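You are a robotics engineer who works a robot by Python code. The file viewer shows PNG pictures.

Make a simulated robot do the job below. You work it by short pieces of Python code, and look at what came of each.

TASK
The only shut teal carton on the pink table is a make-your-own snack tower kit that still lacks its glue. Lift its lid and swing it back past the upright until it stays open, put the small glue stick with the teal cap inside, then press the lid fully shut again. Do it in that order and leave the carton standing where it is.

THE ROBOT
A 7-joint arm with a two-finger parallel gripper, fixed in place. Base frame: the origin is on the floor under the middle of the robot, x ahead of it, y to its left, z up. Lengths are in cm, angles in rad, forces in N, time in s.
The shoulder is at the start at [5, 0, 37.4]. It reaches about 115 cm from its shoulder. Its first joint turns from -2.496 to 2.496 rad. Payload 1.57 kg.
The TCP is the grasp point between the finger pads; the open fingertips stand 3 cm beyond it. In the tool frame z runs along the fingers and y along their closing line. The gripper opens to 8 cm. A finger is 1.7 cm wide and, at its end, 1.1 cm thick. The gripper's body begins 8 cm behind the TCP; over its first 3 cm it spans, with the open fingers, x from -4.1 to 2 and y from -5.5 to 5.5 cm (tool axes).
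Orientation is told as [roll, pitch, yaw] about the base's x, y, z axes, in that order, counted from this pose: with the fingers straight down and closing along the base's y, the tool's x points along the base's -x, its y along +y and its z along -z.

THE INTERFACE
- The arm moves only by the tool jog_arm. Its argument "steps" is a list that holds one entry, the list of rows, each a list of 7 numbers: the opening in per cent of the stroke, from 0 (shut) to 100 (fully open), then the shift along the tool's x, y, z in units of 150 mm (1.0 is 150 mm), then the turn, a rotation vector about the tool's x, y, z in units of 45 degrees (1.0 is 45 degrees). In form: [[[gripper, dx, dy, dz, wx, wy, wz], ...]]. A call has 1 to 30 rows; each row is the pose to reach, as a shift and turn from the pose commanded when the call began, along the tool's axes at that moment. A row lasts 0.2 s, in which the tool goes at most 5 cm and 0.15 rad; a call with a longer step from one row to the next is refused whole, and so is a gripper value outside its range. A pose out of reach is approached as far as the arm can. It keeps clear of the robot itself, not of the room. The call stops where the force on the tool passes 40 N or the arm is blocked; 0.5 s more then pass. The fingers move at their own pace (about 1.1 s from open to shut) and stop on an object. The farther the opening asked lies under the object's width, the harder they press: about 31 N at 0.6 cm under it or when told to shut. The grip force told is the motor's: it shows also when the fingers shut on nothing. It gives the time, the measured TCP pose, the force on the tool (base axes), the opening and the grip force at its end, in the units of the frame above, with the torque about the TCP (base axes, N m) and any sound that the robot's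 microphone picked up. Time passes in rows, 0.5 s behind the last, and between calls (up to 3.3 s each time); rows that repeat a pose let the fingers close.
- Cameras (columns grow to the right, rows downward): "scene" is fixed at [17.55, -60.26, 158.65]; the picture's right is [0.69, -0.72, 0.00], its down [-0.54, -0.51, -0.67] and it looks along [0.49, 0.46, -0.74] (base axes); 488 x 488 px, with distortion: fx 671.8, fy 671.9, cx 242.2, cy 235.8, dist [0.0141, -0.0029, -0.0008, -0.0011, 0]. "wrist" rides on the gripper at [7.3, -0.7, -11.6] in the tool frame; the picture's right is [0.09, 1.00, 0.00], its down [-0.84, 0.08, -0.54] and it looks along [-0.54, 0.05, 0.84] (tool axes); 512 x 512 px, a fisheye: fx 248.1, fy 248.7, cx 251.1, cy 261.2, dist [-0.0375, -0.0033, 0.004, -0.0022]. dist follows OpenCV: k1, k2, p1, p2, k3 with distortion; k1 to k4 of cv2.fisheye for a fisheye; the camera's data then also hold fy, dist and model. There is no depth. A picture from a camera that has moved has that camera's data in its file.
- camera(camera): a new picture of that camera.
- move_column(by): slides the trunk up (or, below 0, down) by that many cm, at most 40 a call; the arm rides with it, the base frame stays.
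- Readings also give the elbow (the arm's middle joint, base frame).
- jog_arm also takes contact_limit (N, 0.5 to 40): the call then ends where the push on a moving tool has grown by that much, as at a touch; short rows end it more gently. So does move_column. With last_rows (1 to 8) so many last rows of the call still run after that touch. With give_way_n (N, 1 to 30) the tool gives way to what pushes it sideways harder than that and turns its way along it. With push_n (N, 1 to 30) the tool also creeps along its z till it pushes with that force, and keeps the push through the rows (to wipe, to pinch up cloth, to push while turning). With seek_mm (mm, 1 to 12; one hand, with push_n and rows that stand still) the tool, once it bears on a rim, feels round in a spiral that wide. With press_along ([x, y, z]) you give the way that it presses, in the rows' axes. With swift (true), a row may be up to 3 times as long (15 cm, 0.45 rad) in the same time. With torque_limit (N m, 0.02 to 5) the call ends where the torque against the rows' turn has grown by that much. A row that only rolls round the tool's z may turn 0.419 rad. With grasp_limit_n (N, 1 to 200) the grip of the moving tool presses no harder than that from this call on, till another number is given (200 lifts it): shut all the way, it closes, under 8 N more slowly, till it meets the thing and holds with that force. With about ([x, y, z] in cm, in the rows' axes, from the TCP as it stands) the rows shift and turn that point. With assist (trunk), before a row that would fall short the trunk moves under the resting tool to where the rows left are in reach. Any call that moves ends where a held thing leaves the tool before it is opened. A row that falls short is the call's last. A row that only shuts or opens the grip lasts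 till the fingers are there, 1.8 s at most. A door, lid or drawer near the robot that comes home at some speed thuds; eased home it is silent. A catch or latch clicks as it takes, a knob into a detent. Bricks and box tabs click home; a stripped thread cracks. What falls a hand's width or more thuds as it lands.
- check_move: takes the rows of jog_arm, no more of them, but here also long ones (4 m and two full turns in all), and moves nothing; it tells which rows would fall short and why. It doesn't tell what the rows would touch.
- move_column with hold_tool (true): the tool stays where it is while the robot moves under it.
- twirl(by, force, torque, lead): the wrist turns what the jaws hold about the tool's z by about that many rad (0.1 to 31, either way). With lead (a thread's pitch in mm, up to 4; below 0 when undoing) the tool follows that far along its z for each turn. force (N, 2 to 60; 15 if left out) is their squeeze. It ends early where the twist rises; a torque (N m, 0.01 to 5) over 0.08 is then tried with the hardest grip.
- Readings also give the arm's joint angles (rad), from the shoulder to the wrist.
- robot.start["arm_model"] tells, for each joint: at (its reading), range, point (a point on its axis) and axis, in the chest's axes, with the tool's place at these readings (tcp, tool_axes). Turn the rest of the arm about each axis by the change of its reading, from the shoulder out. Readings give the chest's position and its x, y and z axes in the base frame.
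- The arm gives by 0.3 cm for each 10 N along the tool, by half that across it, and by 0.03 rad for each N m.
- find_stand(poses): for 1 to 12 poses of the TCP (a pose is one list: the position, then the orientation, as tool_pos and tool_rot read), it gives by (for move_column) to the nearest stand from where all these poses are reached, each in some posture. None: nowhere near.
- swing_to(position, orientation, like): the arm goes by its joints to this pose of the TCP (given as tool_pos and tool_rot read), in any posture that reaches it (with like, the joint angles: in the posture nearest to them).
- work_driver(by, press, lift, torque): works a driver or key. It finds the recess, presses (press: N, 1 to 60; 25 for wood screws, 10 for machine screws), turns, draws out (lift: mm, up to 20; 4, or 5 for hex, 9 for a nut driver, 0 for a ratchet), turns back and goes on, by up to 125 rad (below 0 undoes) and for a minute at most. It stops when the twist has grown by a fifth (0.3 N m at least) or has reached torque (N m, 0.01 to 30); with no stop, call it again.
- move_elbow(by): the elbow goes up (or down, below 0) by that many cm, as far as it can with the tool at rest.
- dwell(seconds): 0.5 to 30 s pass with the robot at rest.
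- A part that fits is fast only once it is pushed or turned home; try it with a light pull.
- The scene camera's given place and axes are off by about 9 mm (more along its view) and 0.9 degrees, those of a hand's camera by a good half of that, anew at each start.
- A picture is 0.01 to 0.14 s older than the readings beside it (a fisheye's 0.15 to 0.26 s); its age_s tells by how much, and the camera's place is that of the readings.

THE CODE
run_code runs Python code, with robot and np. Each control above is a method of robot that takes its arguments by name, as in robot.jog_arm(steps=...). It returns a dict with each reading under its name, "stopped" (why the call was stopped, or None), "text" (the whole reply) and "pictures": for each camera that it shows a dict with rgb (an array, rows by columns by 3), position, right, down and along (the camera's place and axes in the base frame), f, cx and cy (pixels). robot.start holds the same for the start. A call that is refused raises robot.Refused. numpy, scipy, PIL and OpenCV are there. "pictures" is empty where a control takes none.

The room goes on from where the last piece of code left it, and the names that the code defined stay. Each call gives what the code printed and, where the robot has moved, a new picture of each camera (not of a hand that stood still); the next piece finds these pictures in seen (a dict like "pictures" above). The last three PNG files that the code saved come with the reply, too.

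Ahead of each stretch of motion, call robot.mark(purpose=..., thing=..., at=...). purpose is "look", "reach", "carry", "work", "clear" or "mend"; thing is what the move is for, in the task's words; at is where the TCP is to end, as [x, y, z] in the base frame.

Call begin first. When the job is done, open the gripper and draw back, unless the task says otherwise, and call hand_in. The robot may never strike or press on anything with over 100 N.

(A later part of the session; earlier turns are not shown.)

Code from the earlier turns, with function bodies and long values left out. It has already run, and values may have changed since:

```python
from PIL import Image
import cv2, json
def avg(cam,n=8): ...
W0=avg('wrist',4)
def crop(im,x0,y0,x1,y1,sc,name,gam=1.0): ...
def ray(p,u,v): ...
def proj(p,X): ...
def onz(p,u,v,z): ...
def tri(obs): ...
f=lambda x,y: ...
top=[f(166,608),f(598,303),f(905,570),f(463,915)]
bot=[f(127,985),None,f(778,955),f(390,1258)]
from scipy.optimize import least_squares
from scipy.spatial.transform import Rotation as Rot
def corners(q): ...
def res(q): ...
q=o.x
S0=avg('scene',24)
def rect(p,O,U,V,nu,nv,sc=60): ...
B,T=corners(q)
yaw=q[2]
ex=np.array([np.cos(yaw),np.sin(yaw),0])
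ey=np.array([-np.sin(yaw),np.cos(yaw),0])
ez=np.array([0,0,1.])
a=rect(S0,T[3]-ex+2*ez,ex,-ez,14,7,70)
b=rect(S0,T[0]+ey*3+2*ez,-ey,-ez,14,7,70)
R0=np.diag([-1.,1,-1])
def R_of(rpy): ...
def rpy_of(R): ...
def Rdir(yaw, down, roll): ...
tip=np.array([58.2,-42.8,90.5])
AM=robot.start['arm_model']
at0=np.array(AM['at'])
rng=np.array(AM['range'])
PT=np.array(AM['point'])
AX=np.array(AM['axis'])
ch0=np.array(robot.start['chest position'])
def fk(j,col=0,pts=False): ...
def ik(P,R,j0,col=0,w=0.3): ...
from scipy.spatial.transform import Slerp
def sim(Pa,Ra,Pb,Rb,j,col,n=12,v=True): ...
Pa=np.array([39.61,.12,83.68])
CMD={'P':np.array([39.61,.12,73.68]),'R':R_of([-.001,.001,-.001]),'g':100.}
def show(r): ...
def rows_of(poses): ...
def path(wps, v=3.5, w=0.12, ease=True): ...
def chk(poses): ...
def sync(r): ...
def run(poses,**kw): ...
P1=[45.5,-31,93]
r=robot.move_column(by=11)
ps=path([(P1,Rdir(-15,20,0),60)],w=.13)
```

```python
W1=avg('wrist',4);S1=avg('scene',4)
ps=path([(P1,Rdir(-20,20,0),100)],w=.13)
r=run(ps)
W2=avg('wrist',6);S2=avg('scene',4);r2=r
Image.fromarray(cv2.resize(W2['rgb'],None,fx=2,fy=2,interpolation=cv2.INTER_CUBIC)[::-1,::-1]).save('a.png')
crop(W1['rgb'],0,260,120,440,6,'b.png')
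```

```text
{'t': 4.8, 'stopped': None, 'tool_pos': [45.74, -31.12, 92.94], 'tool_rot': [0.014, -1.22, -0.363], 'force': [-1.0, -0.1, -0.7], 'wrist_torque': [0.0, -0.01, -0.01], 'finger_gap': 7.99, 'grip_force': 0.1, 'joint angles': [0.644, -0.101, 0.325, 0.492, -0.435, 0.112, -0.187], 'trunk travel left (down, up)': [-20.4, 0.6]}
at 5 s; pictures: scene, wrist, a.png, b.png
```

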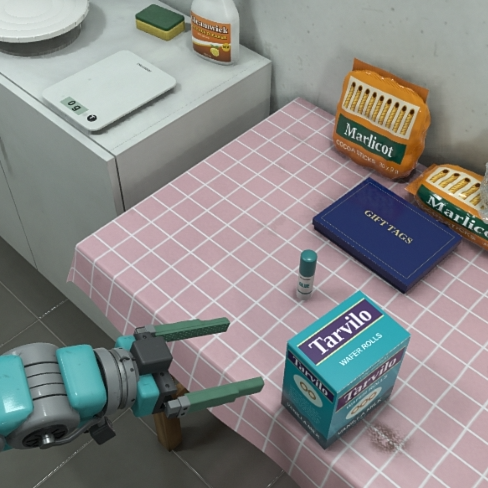

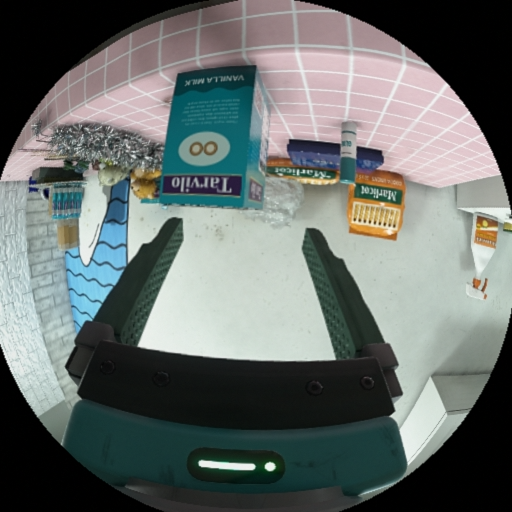

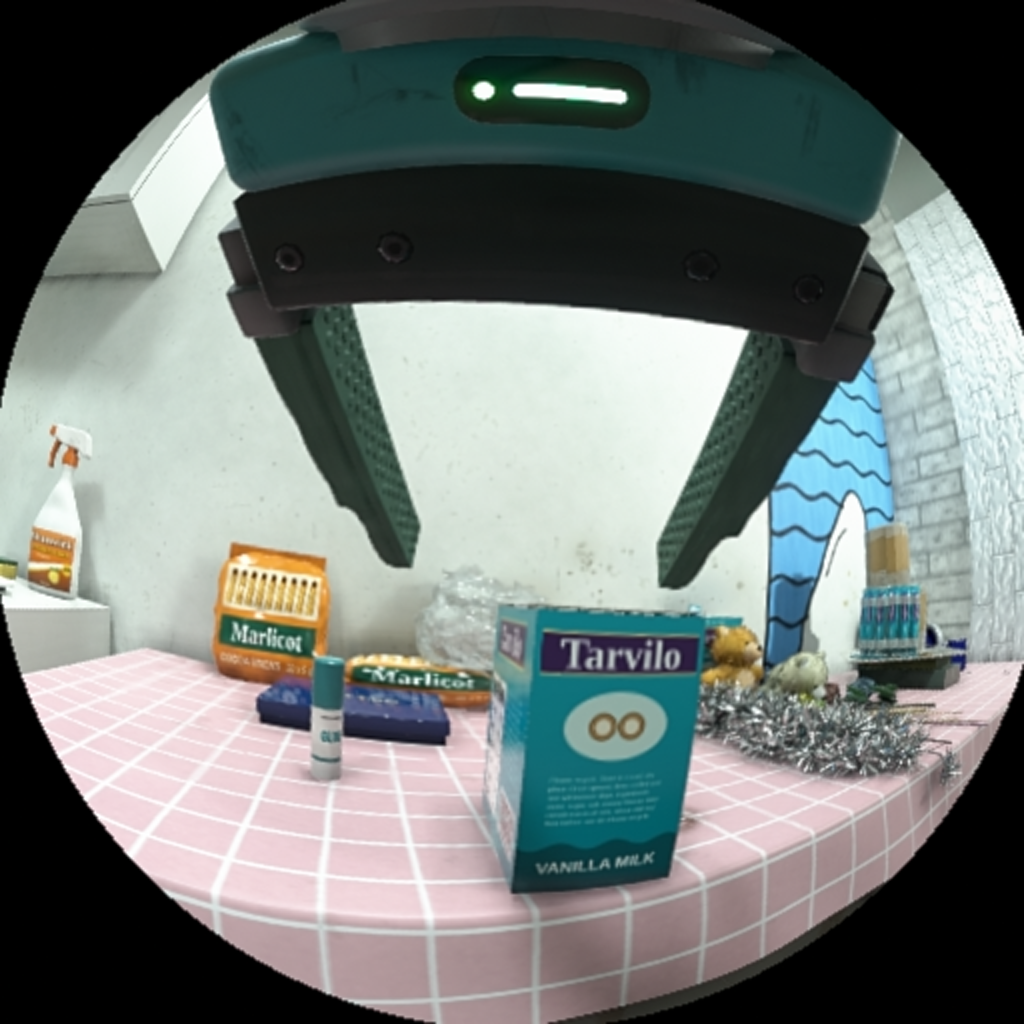

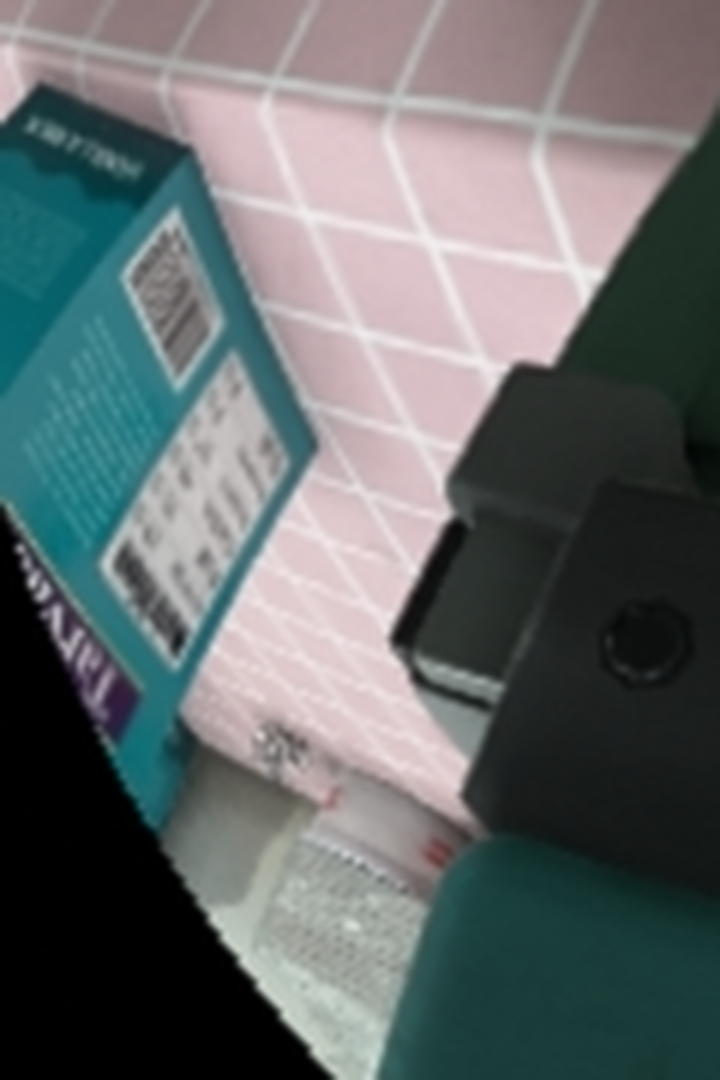

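```python
W2=avg('wrist',16)
def view(p,target,fov=30,n=1000,up=(0,0,1),name=None,gam=1.):
    o=np.array(p['position']);a=np.array(target)-o;a/=np.linalg.norm(a);rr=np.cross(a,up);rr/=np.linalg.norm(rr);d=np.cross(a,rr)
    ff=n/2/np.tan(np.radians(fov/2));u,v=np.meshgrid(np.arange(n)-n/2,np.arange(n)-n/2)
    D=a*ff+u[...,None]*rr+v[...,None]*d
    c0,c1,c2=D@p['right'],D@p['down'],D@p['along'];k=p['dist']
    r_=np.hypot(c0,c1);t=np.arctan2(r_,c2);td=t*(1+k[0]*t**2+k[1]*t**4+k[2]*t**6+k[3]*t**8)
    mx=(p['cx']+p['f']*td*c0/r_).astype(np.float32);my=(p['cy']+p['fy']*td*c1/r_).astype(np.float32)
    im=cv2.remap(p['rgb'],mx,my,cv2.INTER_CUBIC)
    if gam!=1: im=(255*(im/255.)**gam).astype(np.uint8)
    if name:Image.fromarray(im).save(name)
    return im,mx,my
_=view(W2,[54,-38,89],34,name='a.png')
_=view(W2,[54,-45,89],20,name='b.png')
Image.fromarray(cv2.resize(W2['rgb'][180:220,150:270],None,fx=10,fy=10,interpolation=cv2.INTER_NEAREST)[::-1,::-1]).save('c.png')
print(W2['position'])
```

```text
[ 32.85 -27.2   90.13]
at 5 s; pictures: a.png, b.png, c.png
```

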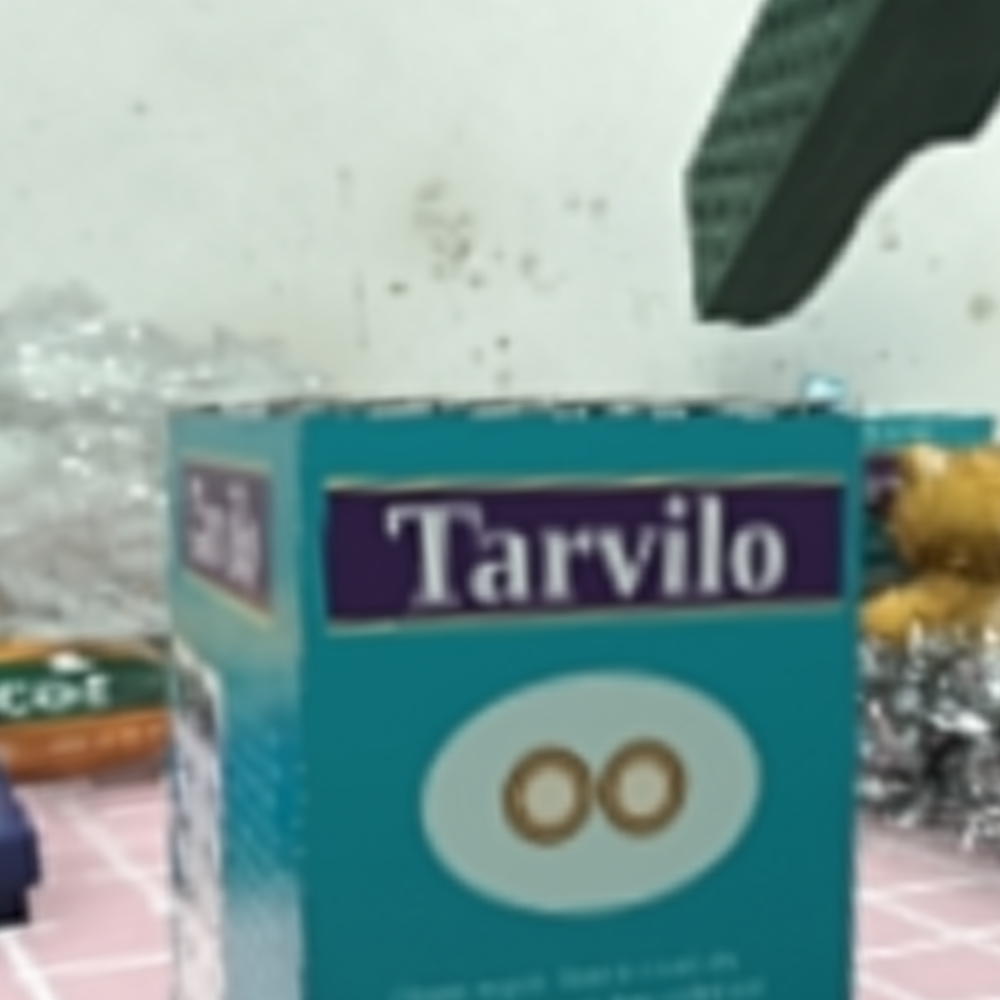

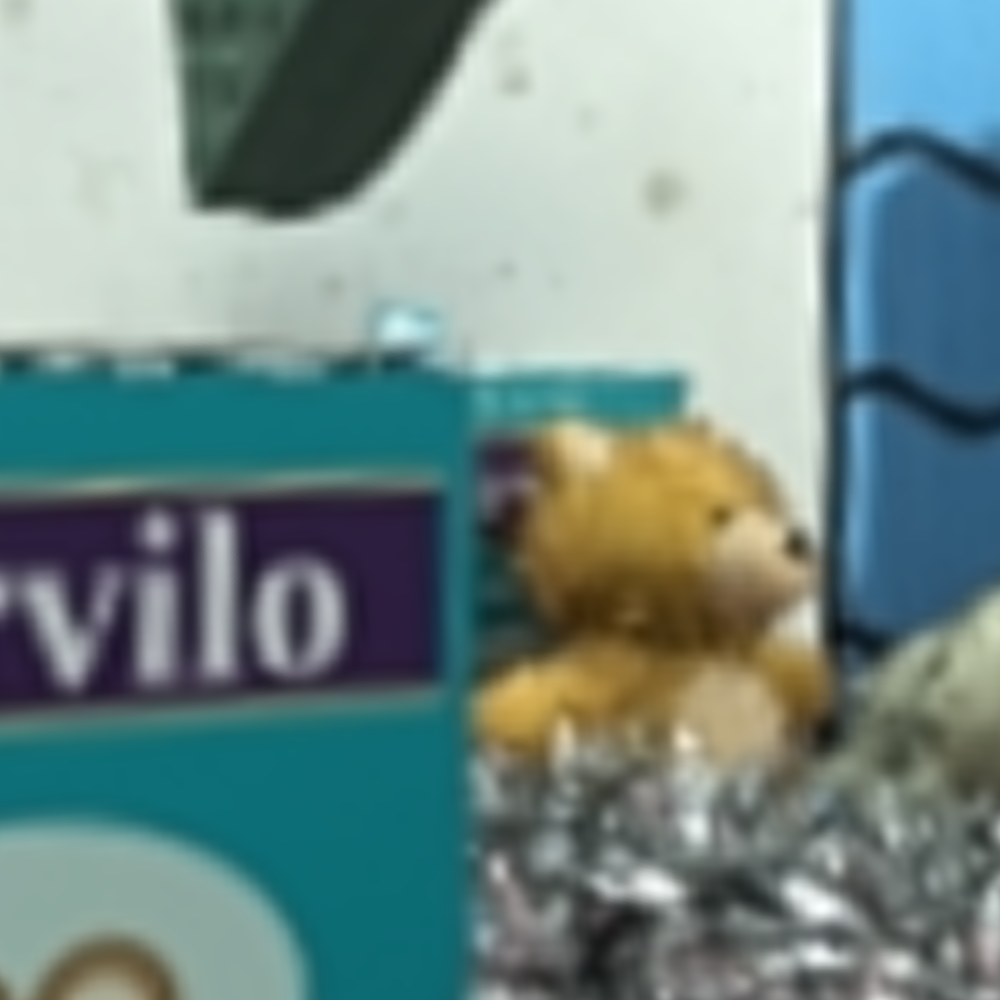

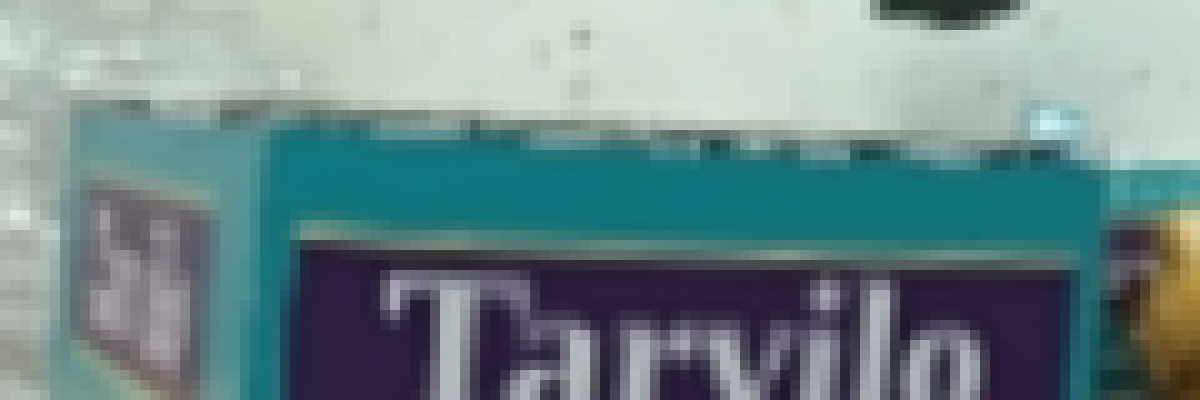

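```python
def tiles(items,name,h=12,sc=14,cols=3):
    out=[]
    for p,u,v in items:
        u0,v0=int(round(u))-h,int(round(v))-h
        im=cv2.copyMakeBorder(p['rgb'],40,40,40,40,cv2.BORDER_CONSTANT)[v0+40:v0+40+2*h+1,u0+40:u0+40+2*h+1]
        c=cv2.resize(im,None,fx=sc,fy=sc,interpolation=cv2.INTER_CUBIC)
        c=(255*(c/255.)**.75).astype(np.uint8)
        x,y=int((u-u0+.5)*sc),int((v-v0+.5)*sc)
        cv2.circle(c,(x,y),3,(255,0,0),-1);cv2.putText(c,'%.1f,%.1f'%(u,v),(3,16),0,.55,(255,255,0),2)
        c[0]=0;c[:,0]=0;out.append(c)
    while len(out)%cols: out.append(np.zeros_like(out[0]))
    Image.fromarray(np.vstack([np.hstack(out[i:i+cols]) for i in range(0,len(out),cols)])).save(name)
fl=lambda x,y:((1023-x+.5)/2-.5,(1023-y+.5)/2-.5)
tiles([(W2,*fl(512,893)),(W2,*fl(669,877)),(W2,*fl(704,615)),(W2,*fl(537,609)),(W2,*fl(498,604)),(W2,*fl(484,808)),(W1,6.5,274),(W1,31.5,284),(W1,52.5,334)],'a.png')
def tp(r,v): return np.array(r['tool_pos'])+R_of(r['tool_rot'])@np.array(v)
FT=[(.85,-4,3),(-.85,-4,3),(.85,4,3),(-.85,4,3)]
tiles([(W2,*proj(W2,tp(r2,v))) for v in FT]+[(S2,*proj(S2,tp(r2,v))) for v in (FT[1],FT[3])]+[(S0,*proj(S0,tp(robot.start,v))) for v in (FT[0],FT[2])]+[(W2,*fl(326,656))],'b.png')
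crop(S2['rgb'],130,300,290,430,7,'c.png')
```

```text
at 5 s; pictures: a.png, b.png, c.png
```

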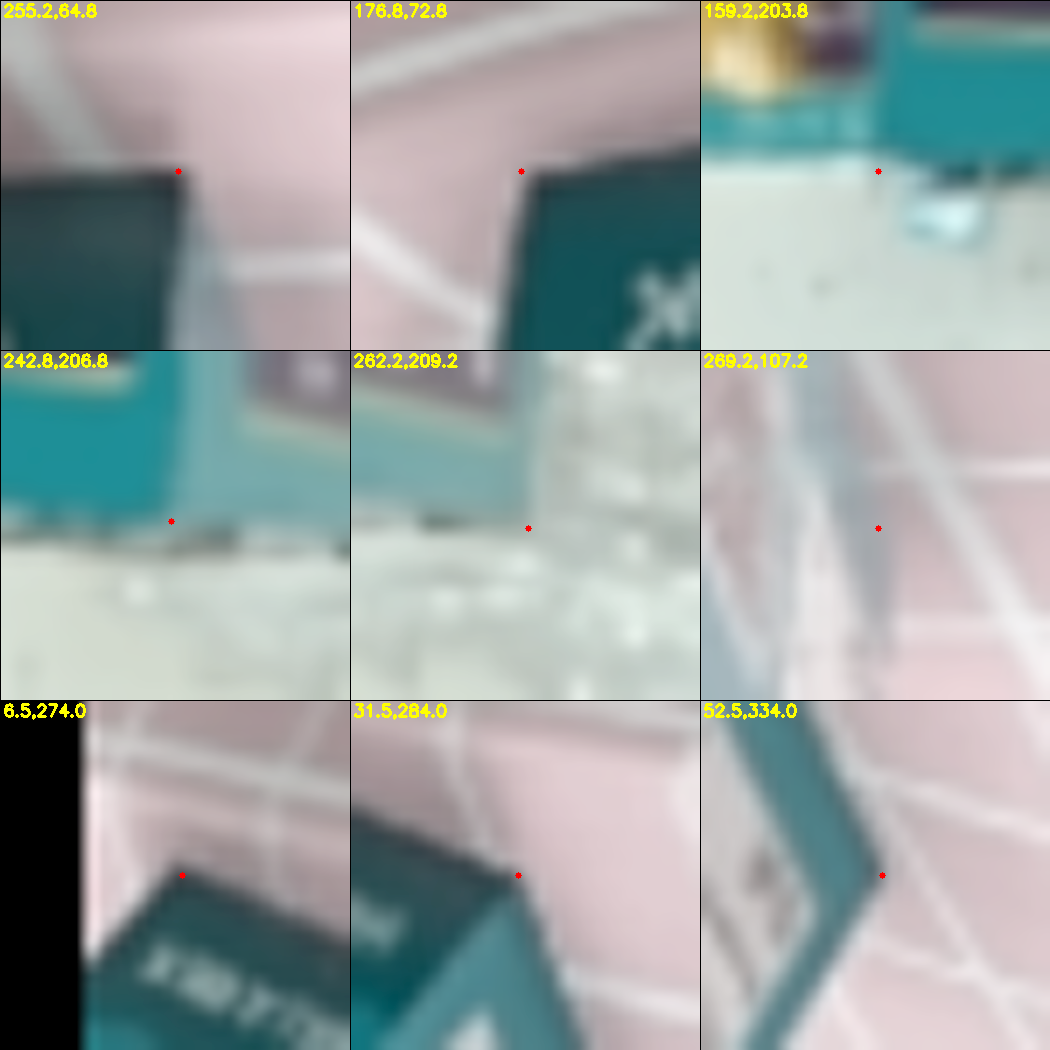

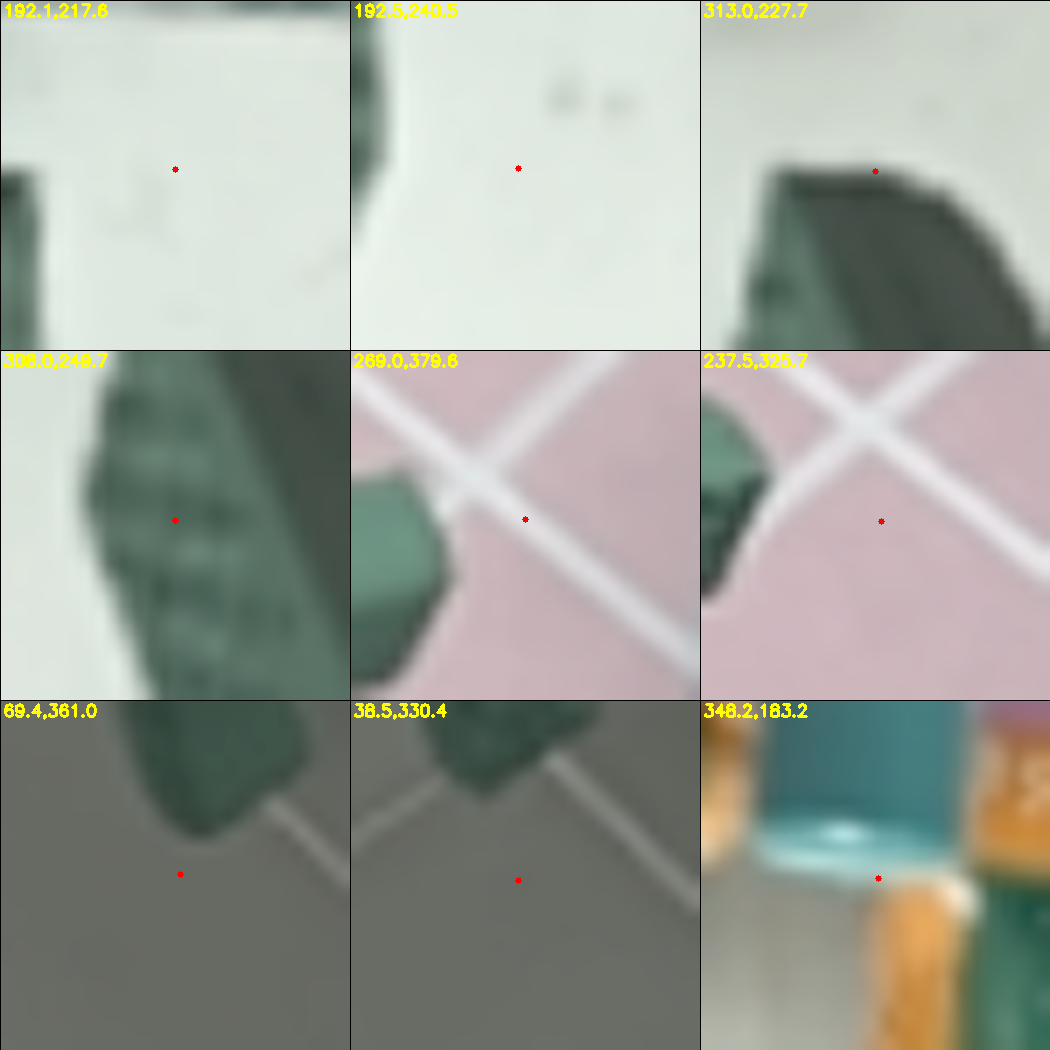

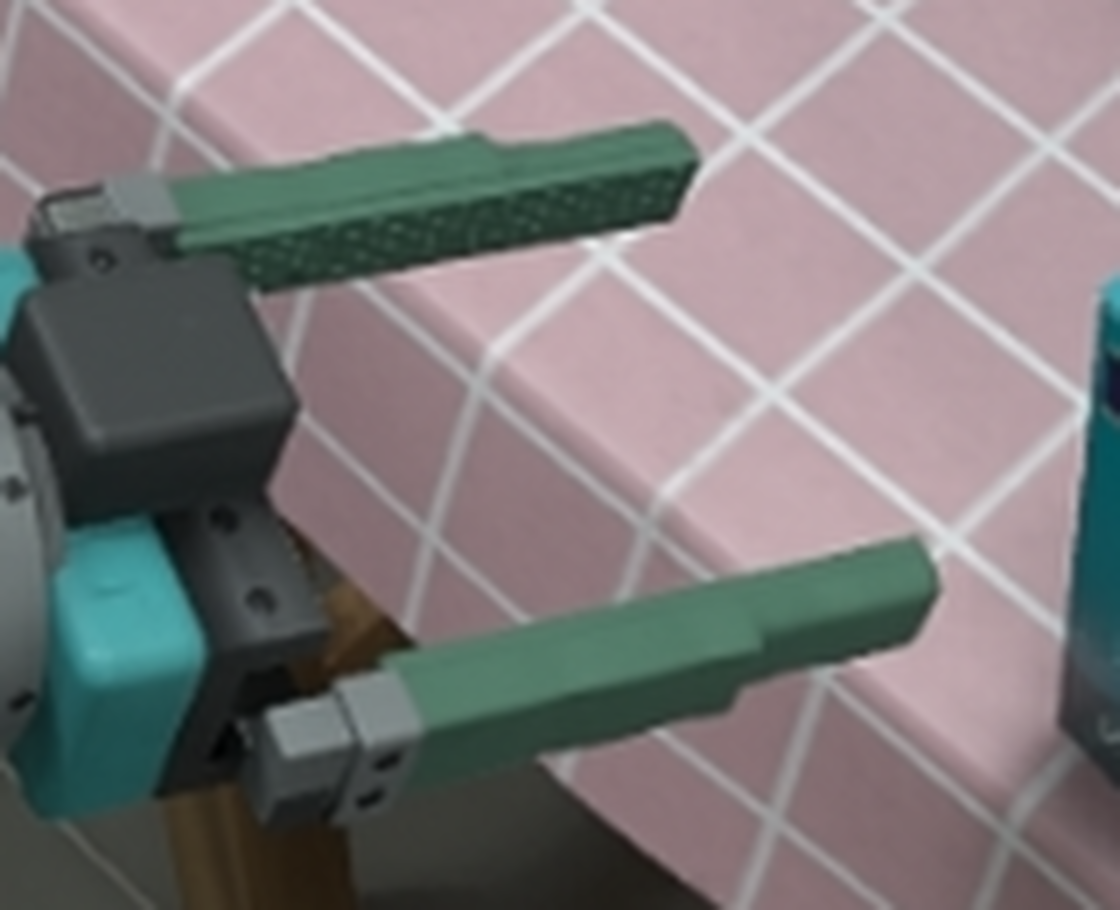

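```python
def corr(p,e):
    M=np.c_[p['right'],p['down'],p['along']];u,_,vt=np.linalg.svd(M);M=u@vt;M2=M@Rot.from_rotvec(e[3:]).as_matrix()
    p=dict(p);p['position']=np.array(p['position'])+M@e[:3];p['right'],p['down'],p['along']=M2.T;return p
OB=[] # (picture, key, uv, sigma)
for v,uv in zip(FT,[(182.3,217.5),(183.0,238.8),(305.8,227.2),(301.3,247.7)]): OB.append((W2,tp(r2,v),uv,.8))
for v,uv in [((-.85,-4,3),(260.7,376.1)),((-.85,4,3),(229.6,322.4)),((.85,4,3),(225.8,331))]: OB.append((S2,tp(r2,v),uv,.8))
for v,uv in [((-.85,-5.,2.9),(78.5,353)),((.85,-5.,2.9),(70.8,358.5)),((.85,4,3),(36.2,324.5))]: OB.append((S0,tp(robot.start,v),uv,1.2))
for k,uv in dict(B0=(255.7,64.9),B3=(177.4,73),T3=(159.,204.2),T0=(242.4,208.6),T1=(262.2,210.3),GT=(346.8,181.8)).items(): OB.append((W2,k,uv,.6))
OB+= [(W2,'B1',(270.3,112),2),(W2,'GB',fl(326,776),1)]
for k,uv in dict(B3=(6.2,273.2),B0=(31.3,284),B1=(52.5,334)).items(): OB.append((W1,k,uv,.8))
OB.append((W0,'B1',(30,376),1))
for i in range(4):
    OB.append((S0,'T%d'%i,top[i],.5))
    if bot[i]:OB.append((S0,'B%d'%i,bot[i],.7))
OB+=[(S0,'GT',f(293,90),.8),(S0,'GB',f(262,325),1)]
def getX(x,k):
    if not isinstance(k,str):return k
    B,T=corners(x[12:19])
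    if k=='GB':return np.array([x[19],x[20],x[17]])
    if k=='GT':return np.array([x[19],x[20],x[17]+x[21]])
    return (B if k[0]=='B' else T)[int(k[1])]
def C(p,x=None):
    x=XX if x is None else x
    return corr(p,x[6:12] if p['model']=='fisheye' else x[:6])
def resb(x):
    r=list(x[:3]/.7)+list(x[3:6]/.011)+list(x[6:9]/.35)+list(x[9:12]/.007)
    for p,k,uv,s in OB: r+=list((proj(C(p,x),getX(x,k))-uv)/s)
    return np.array(r)
o=least_squares(resb,np.r_[np.zeros(12),q,69.8,-23.4,9]);XX=o.x
np.set_printoptions(precision=3,suppress=True,linewidth=150)
print(XX);print(np.sqrt(np.diag(np.linalg.inv(o.jac.T@o.jac))))
for p,k,uv,s in OB: print(p['model'],k,proj(C(p),getX(XX,k))-uv)
print(corners(XX[12:19])[1])
```

```text
[  1.015   0.125  -1.063  -0.002  -0.002  -0.008   0.52    0.189   0.074   0.007   0.004   0.002  59.565 -39.326  -0.125  12.41    8.695  75.126
  15.28   70.333 -24.318   9.638]
[0.257 0.265 0.373 0.003 0.003 0.003 0.061 0.074 0.074 0.004 0.003 0.002 0.099 0.063 0.004 0.085 0.055 0.11  0.09  0.198 0.105 0.107]
fisheye [ 46.744 -35.735  91.092] [ 0.911 -0.867]
fisheye [ 47.29  -35.942  92.688] [0.995 0.805]
fisheye [ 49.486 -28.22   91.13 ] [-1.224 -0.988]
fisheye [ 50.032 -28.427  92.727] [-1.373  0.798]
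radial [ 47.29  -35.942  92.688] [-0.634 -1.027]
radial [ 50.032 -28.427  92.727] [ 0.366 -0.55 ]
radial [ 49.486 -28.22   91.13 ] [-0.1    0.104]
radial [40.452 -4.884 70.784] [-0.27  -0.523]
radial [38.752 -4.882 70.786] [-1.723  0.849]
radial [38.761  4.118 70.677] [-1.009  0.846]
fisheye B0 [ 0.14  -0.589]
fisheye B3 [ 0.102 -0.132]
fisheye T3 [-0.026  0.678]
fisheye T0 [0.314 0.354]
fisheye T1 [ 0.16  -0.236]
fisheye GT [0.272 0.007]
fisheye B1 [ 0.04  -3.356]
fisheye GB [ 0.483 -0.329]
fisheye B3 [-0.316  0.434]
fisheye B0 [0.27  0.485]
fisheye B1 [-0.407 -0.647]
fisheye B1 [-1.085  0.412]
radial T0 [-0.283  0.517]
radial B0 [ 0.302 -0.97 ]
radial T1 [0.203 0.557]
radial T2 [-0.011  0.476]
radial B2 [ 0.322 -2.016]
radial T3 [ 0.321 -0.199]
radial B3 [-0.158  0.709]
radial GT [0.222 0.   ]
radial GB [0.632 0.795]
[array([ 53.953, -34.236,  90.406]), array([ 66.266, -35.789,  90.406]), array([ 65.178, -44.416,  90.406]), array([ 52.865, -42.862,  90.406])]
at 5 s; pictures: none, as the robot has not moved
```

```python
def frame():
    global B,T,ex,ey,cyaw,LL,DD
    q=XX[12:19];B,T=corners(q);cyaw=q[2];LL,DD=q[3],q[4]
    ex=np.array([np.cos(cyaw),np.sin(cyaw),0]);ey=np.array([-np.sin(cyaw),np.cos(cyaw),0])
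frame()
def cw(a,b,c): return T[3]+a*ex+b*ey+c*ez
def wc(X): d=np.array(X)-T[3];return np.array([d@ex,d@ey,d[2]])
Rc=Rdir(np.degrees(cyaw)+28,12,0)
# lean of the pad's tip edge over the carton
def lean(R): e=-R[:,0];return np.degrees(np.arctan2(e@ey,e[2]))
print(lean(Rc))
Rc=Rot.from_rotvec(-ex*np.radians(9-lean(Rc))).as_matrix()@Rc;print(lean(Rc))
cp=np.array([0,-4,3.])
Pc=cw(2.2,0,0)-Rc@cp
print(Pc,[wc(Pc+Rc@np.array(v)) for v in FT])
Ppre=Pc-1.0*ey-0.4*ex
ps=path([([45.8,-40.5,91.6],Rdir(8,15,0),100),(Ppre,Rc,100)],v=2.8,w=.11)
chk(ps)
j=np.array(r2['joint angles'])
for P,R,g in ps:
    j,e=ik(P,R,j,11);print(wc(P+R@cp),wc(P+R@np.array([0,4,3])),j,round(e,2))
```

```text
5.6986379926531106
9.000000000000002
[ 50.888 -40.409  90.904] [array([ 2.044, -0.131, -0.825]), array([2.356, 0.131, 0.825]), array([-1.712,  6.921, -1.232]), array([-1.4  ,  7.183,  0.418])]
9 every row is in reach
[-6.637  5.367  1.484] [-5.136 13.225  1.495] [ 0.439 -0.059  0.37   0.368 -0.438  0.208 -0.326] 0.01
[-6.026  3.484  1.305] [-5.116 11.432  1.334] [ 0.417 -0.064  0.468  0.333 -0.45   0.253 -0.536] 0.0
[-5.258  1.363  1.068] [-5.142  9.362  1.11 ] [ 0.394 -0.062  0.552  0.281 -0.394  0.317 -0.803] 0.0
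[-4.55  -0.249  0.834] [-5.231  7.722  0.873] [ 0.374 -0.047  0.592  0.229 -0.294  0.385 -1.018] 0.0
[-3.914 -1.28   0.602] [-5.384  6.584  0.626] [ 0.36  -0.02   0.604  0.18  -0.169  0.455 -1.173] 0.0
[-3.312 -1.671  0.384] [-5.554  6.009  0.352] [ 0.358  0.017  0.598  0.138 -0.025  0.522 -1.275] 0.0
[-1.363 -1.579  0.206] [-4.343  5.842 -0.001] [ 0.369  0.08   0.565  0.095  0.199  0.586 -1.33 ] 0.01
[ 0.788 -1.239  0.066] [-2.726  5.94  -0.276] [ 0.429  0.148  0.51   0.065  0.46   0.627 -1.316] 0.01
[ 1.8 -1.   0. ] [-1.956  6.052 -0.407] [ 0.481  0.182  0.473  0.054  0.605  0.641 -1.293] 0.01
at 5 s; pictures: scene, wrist
```

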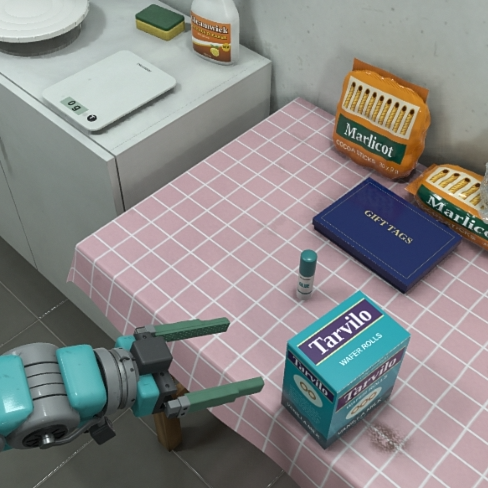

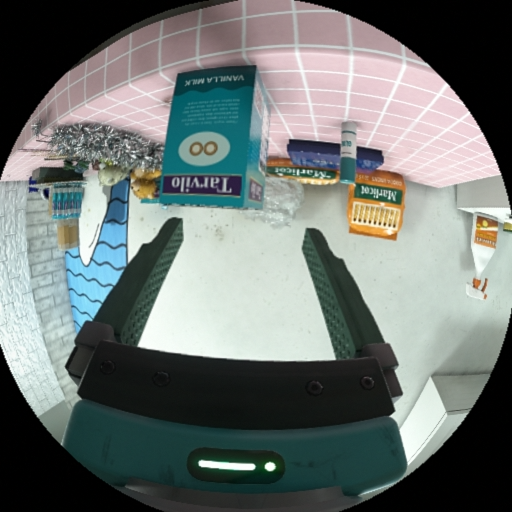

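```python
Rc=Rdir(np.degrees(cyaw)+25,9,0)
Rc=Rot.from_rotvec(-ex*np.radians(9-lean(Rc))).as_matrix()@Rc
Pc=cw(1.9,0,0)-Rc@cp
Ppre=Pc-0.9*ey-0.4*ex
robot.mark(purpose='reach',thing='front edge of the carton lid',at=[float(v) for v in Pc])
ps=path([([46,-40.6,91.5],Rdir(7,13,0),100),(Ppre,Rc,100)],v=2.6,w=.10)
r3=run(ps)
W3=avg('wrist',12);S3=avg('scene',12);r3=robot.camera(camera='scene');print(r3['text'])
_=view(C(W3),cw(1,3,-1),50,name='a.png')
_=view(C(W3),cw(1,0,0),20,name='b.png')
crop(S3['rgb'],270,310,400,440,8,'c.png')
```

```text
{'t': 7.1, 'stopped': None, 'tool_pos': [50.55, -41.28, 90.6], 'tool_rot': [-0.387, -1.361, 0.696], 'force': [0.2, 0.2, 0.1], 'wrist_torque': [-0.01, 0.01, 0.0], 'finger_gap': 7.99, 'grip_force': 0.0, 'joint angles': [0.213, 0.042, 0.607, 0.183, 0.093, 0.447, -1.424], 'trunk travel left (down, up)': [-20.4, 0.6]}
taken
at 7 s; pictures: scene, wrist, a.png, b.png, c.png
```

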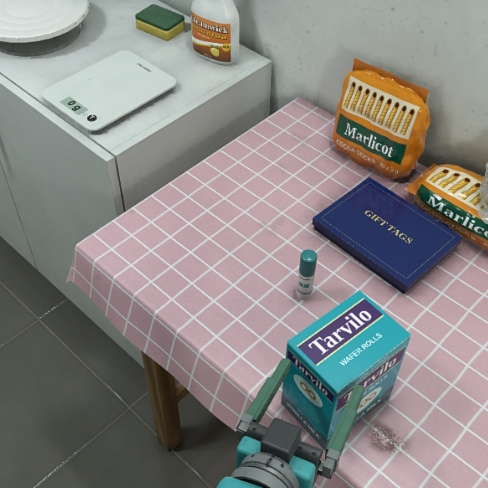

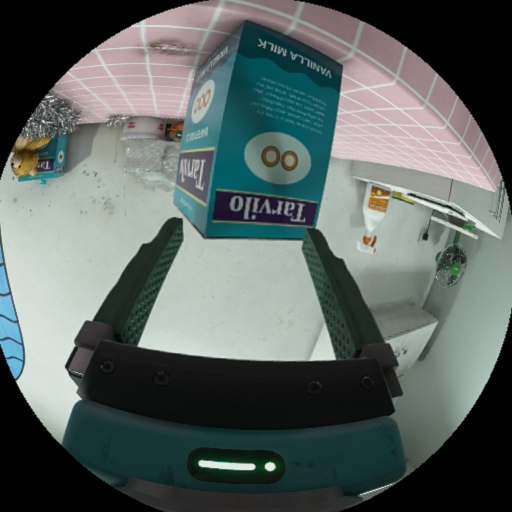

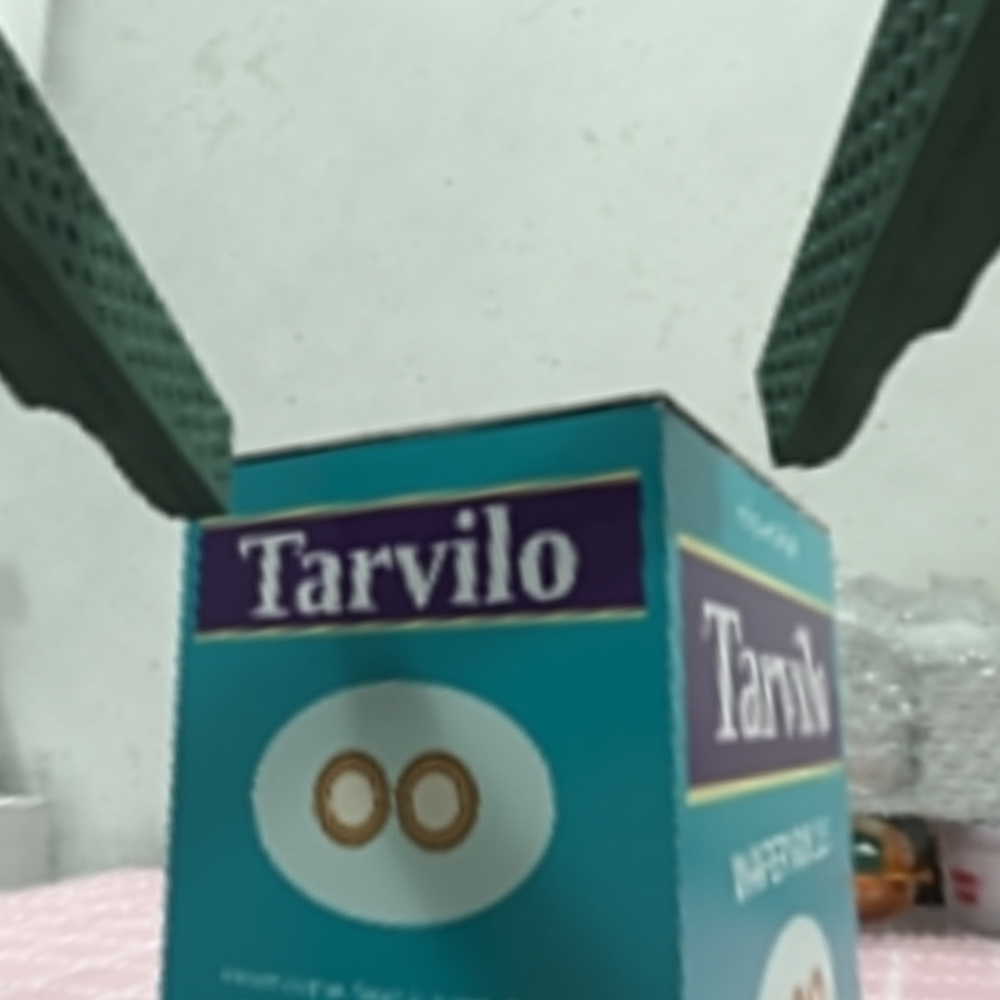

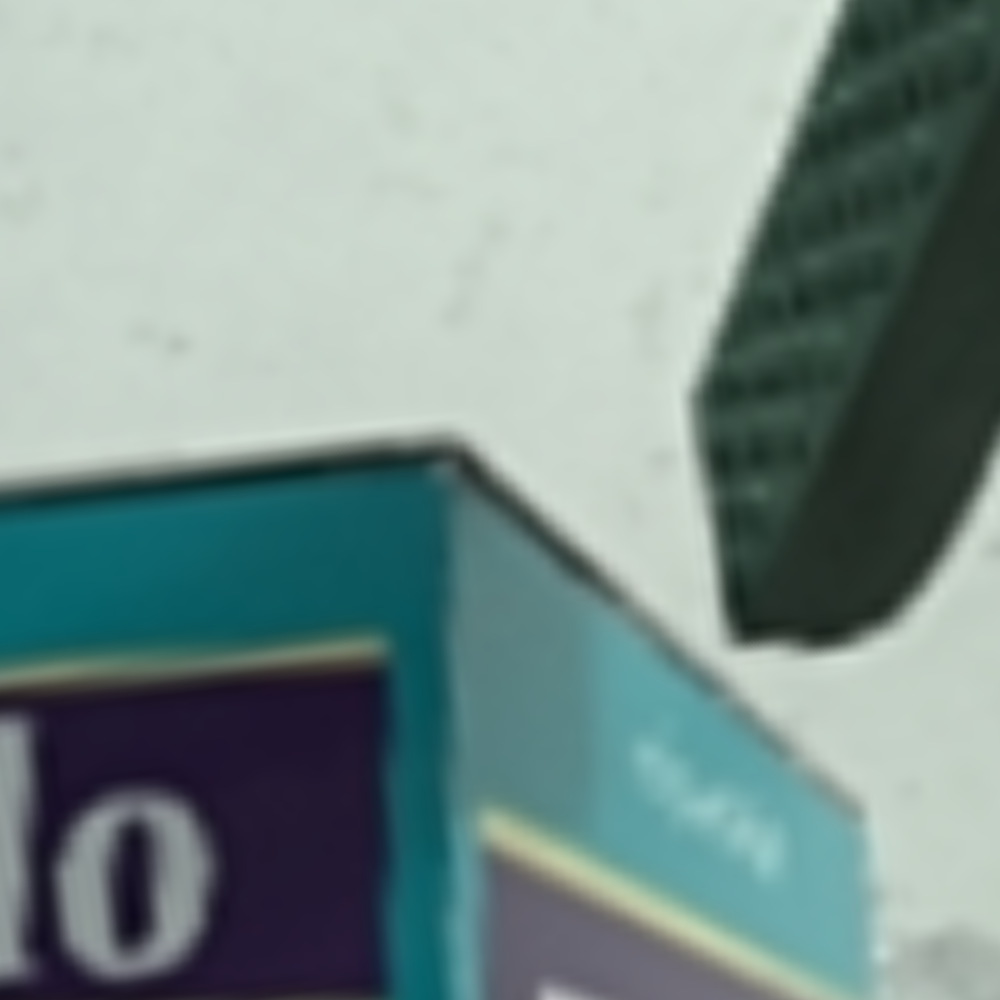

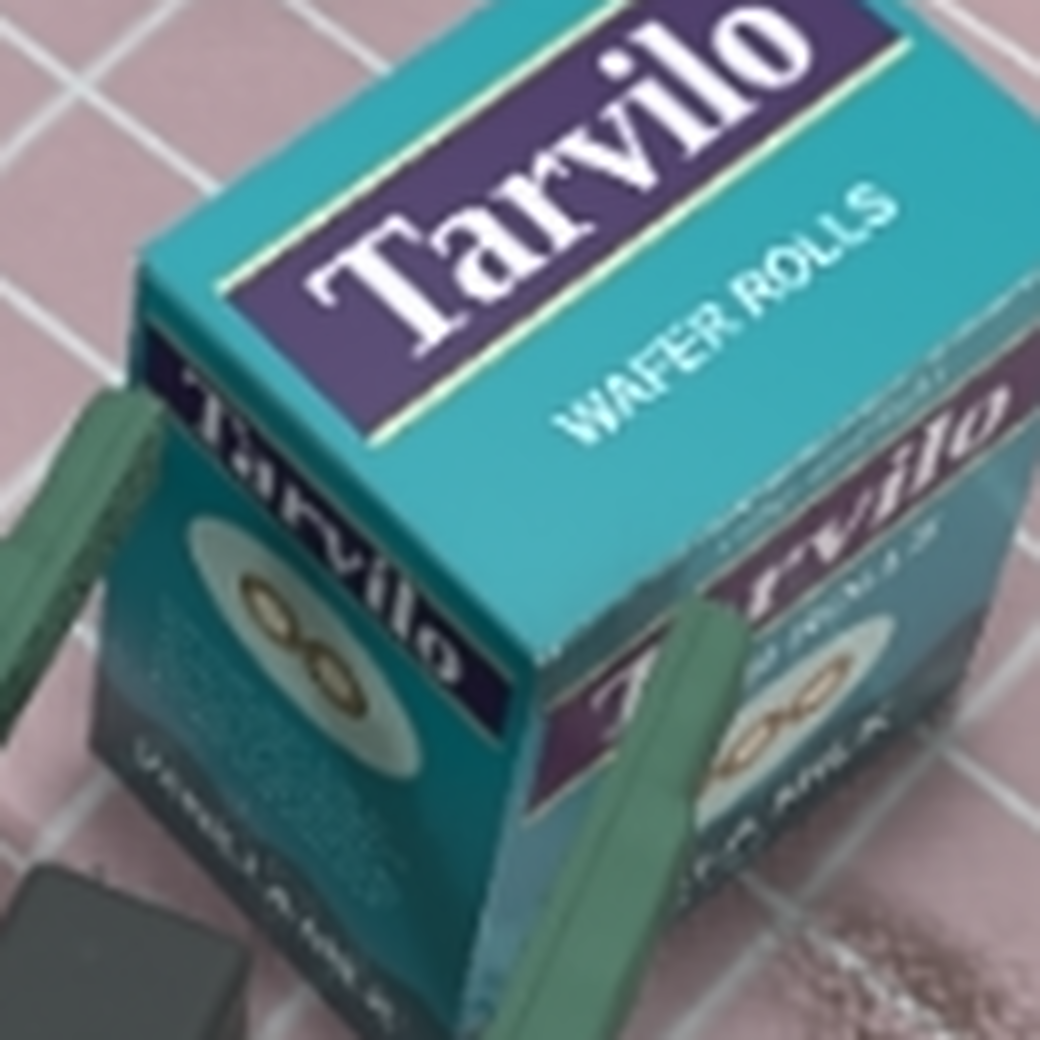

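```python
# tool pose from the wrist picture's data
def camM(p):
    M=np.c_[p['right'],p['down'],p['along']];u,_,vt=np.linalg.svd(M);return u@vt
Rs_=R_of(robot.start['tool_rot']);Mt=Rs_.T@camM(W0);Ct=np.array([7.3,-.7,-11.6])
print(Rs_.T@(W0['position']-robot.start['tool_pos']),R_of(r2['tool_rot']).T@(W2['position']-r2['tool_pos']))
r3={'tool_pos':[50.55,-41.28,90.6],'tool_rot':[-0.387,-1.361,0.696]}
print(R_of(r3['tool_rot']).T@(W3['position']-r3['tool_pos']),CMD['P'],Rot.from_matrix(R_of(r3['tool_rot'])@CMD['R'].T).as_rotvec())
_,mx,my=view(C(W3),cw(1,0,0),20)
pts={'T3':(mx[440,453],my[440,453]),'T2':(mx[808,866],my[808,866])}
tiles([(W3,*proj(C(W3),getX(XX,k))) for k in('T3','T2','B3','B0','B2')]+[(S3,*proj(C(S3),tp(r3,v))) for v in(FT[1],FT[3])]+[(S3,*proj(C(S3),T[3]))],'a.png')
print(pts)
```

```text
[  7.241  -0.669 -11.752] [  7.258  -0.749 -11.669]
[  7.143  -0.592 -11.56 ] [ 50.2   -41.009  90.659] [0.003 0.    0.004]
{'T3': (np.float32(203.97324), np.float32(238.20511)), 'T2': (np.float32(172.38283), np.float32(202.5662))}
at 7 s; pictures: a.png
```

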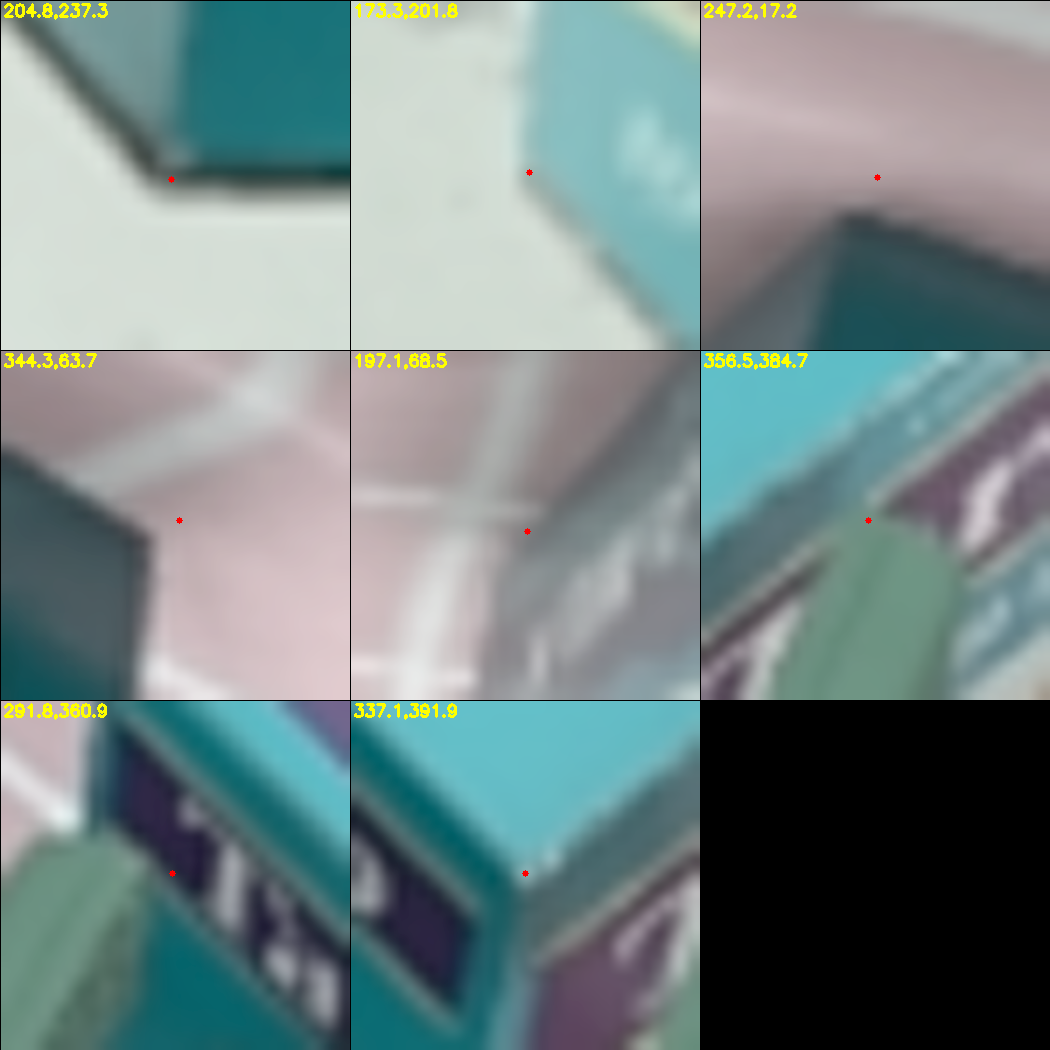

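```python
Ct=np.array([7.26,-.69,-11.64])
def toolof(W):
    R=camM(W)@Mt.T;return np.array(W['position'])-R@Ct,R
def tw(W,v): P,R=toolof(W);return P+R@np.array(v)
print(toolof(W3)[0],toolof(W2)[0])
OB+=[(W3,'T3',(204.,238.2),.4),(W3,'T2',(172.6,202.4),.5),(W3,'B3',(244.7,19.7),.8),(W3,'B0',(342.4,65),.8),(W3,'B2',(195,71),1.5)]
OB+=[(S3,tw(W3,FT[1]),(355.5,383.7),.6),(S3,tw(W3,FT[3]),(290.6,360.6),.6)]
for v,uv in zip(FT,[(182.3,217.5),(183.0,238.8),(305.8,227.2),(301.3,247.7)]): OB.append((W3,tw(W3,v),uv,.8))
o=least_squares(resb,XX,loss='soft_l1');XX=o.x;frame();print(XX)
for p,k,uv,s in OB[-11:]: print(p['model'],k,proj(C(p),getX(XX,k))-uv)
print([wc(tw(W3,v)) for v in FT])
print(wc(tri([(C(W3),183,238.8),(C(S3),355.5,383.7)])[0]),wc(tri([(C(W3),204,238.2),(C(S3),*top[3])])[0]))
```

```text
[ 50.635 -41.18   90.671] [ 45.696 -31.174  92.934]
[  0.943  -0.123  -1.422  -0.004  -0.001  -0.009   0.518   0.106   0.026   0.002   0.004   0.002  59.661 -39.385  -0.126  12.477   8.708  75.248
  15.234  70.401 -24.356   9.606]
fisheye T3 [-0.194  0.017]
fisheye T2 [ 0.183 -0.555]
fisheye B3 [ 1.097 -1.369]
fisheye B0 [ 1.135 -0.476]
fisheye B2 [ 1.185 -1.77 ]
radial [ 54.817 -43.993  91.231] [-0.096  0.089]
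radial [ 52.352 -36.408  90.607] [ 0.573 -0.66 ]
fisheye [ 54.542 -44.219  89.569] [ 0.228 -1.072]
fisheye [ 54.817 -43.993  91.231] [0.339 0.508]
fisheye [ 52.077 -36.634  88.945] [-1.965 -1.039]
fisheye [ 52.352 -36.408  90.607] [-2.148  0.668]
[array([ 1.766, -1.084, -0.912]), array([ 2.01 , -0.825,  0.75 ]), array([-1.631,  6.132, -1.536]), array([-1.386,  6.391,  0.126])]
[ 2.041 -0.831  0.727] [-0.043 -0.003 -0.016]
at 7 s; pictures: none, as the robot has not moved
```

```python
P0=CMD['P'].copy();Rk=CMD['R']
off=toolof(W3)[0]-P0   # measured minus commanded
seq=[(.1,.25,-.1),(.2,.55,-.2),(.25,.8,-.2),(.25,.95,-.1),(.25,1.07,.05),(.25,1.16,.25),(.25,1.21,.5),(.25,1.26,.8),(.25,1.31,1.1),(.25,1.35,1.3)]
ps=[(P0+a*ex+b*ey+c*ez,Rk,100) for a,b,c in seq]
robot.mark(purpose='work',thing='lid of the teal carton',at=[float(v) for v in ps[-1][0]+off])
r=run(ps)
W4=avg('wrist',8);S4=avg('scene',8)
print([wc(tw(W4,v)) for v in FT])
_=view(C(W4),cw(1,3,-1),50,name='a.png')
_=view(C(W4),cw(1,0,0),20,name='b.png')
crop(S4['rgb'],270,280,420,450,6,'c.png')
```

```text
{'t': 10.2, 'stopped': None, 'tool_pos': [50.57, -39.91, 92.06], 'tool_rot': [-0.38, -1.363, 0.685], 'force': [-0.3, -0.4, 0.0], 'wrist_torque': [0.01, 0.02, -0.02], 'finger_gap': 7.99, 'grip_force': 0.1, 'joint angles': [0.405, 0.065, 0.532, 0.237, 0.284, 0.424, -1.461], 'trunk travel left (down, up)': [-20.4, 0.6]}
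[array([1.797, 0.224, 0.445]), array([2.043, 0.477, 2.108]), array([-1.579,  7.452, -0.156]), array([-1.333,  7.705,  1.507])]
at 10 s; pictures: scene, wrist, a.png, b.png, c.png
```

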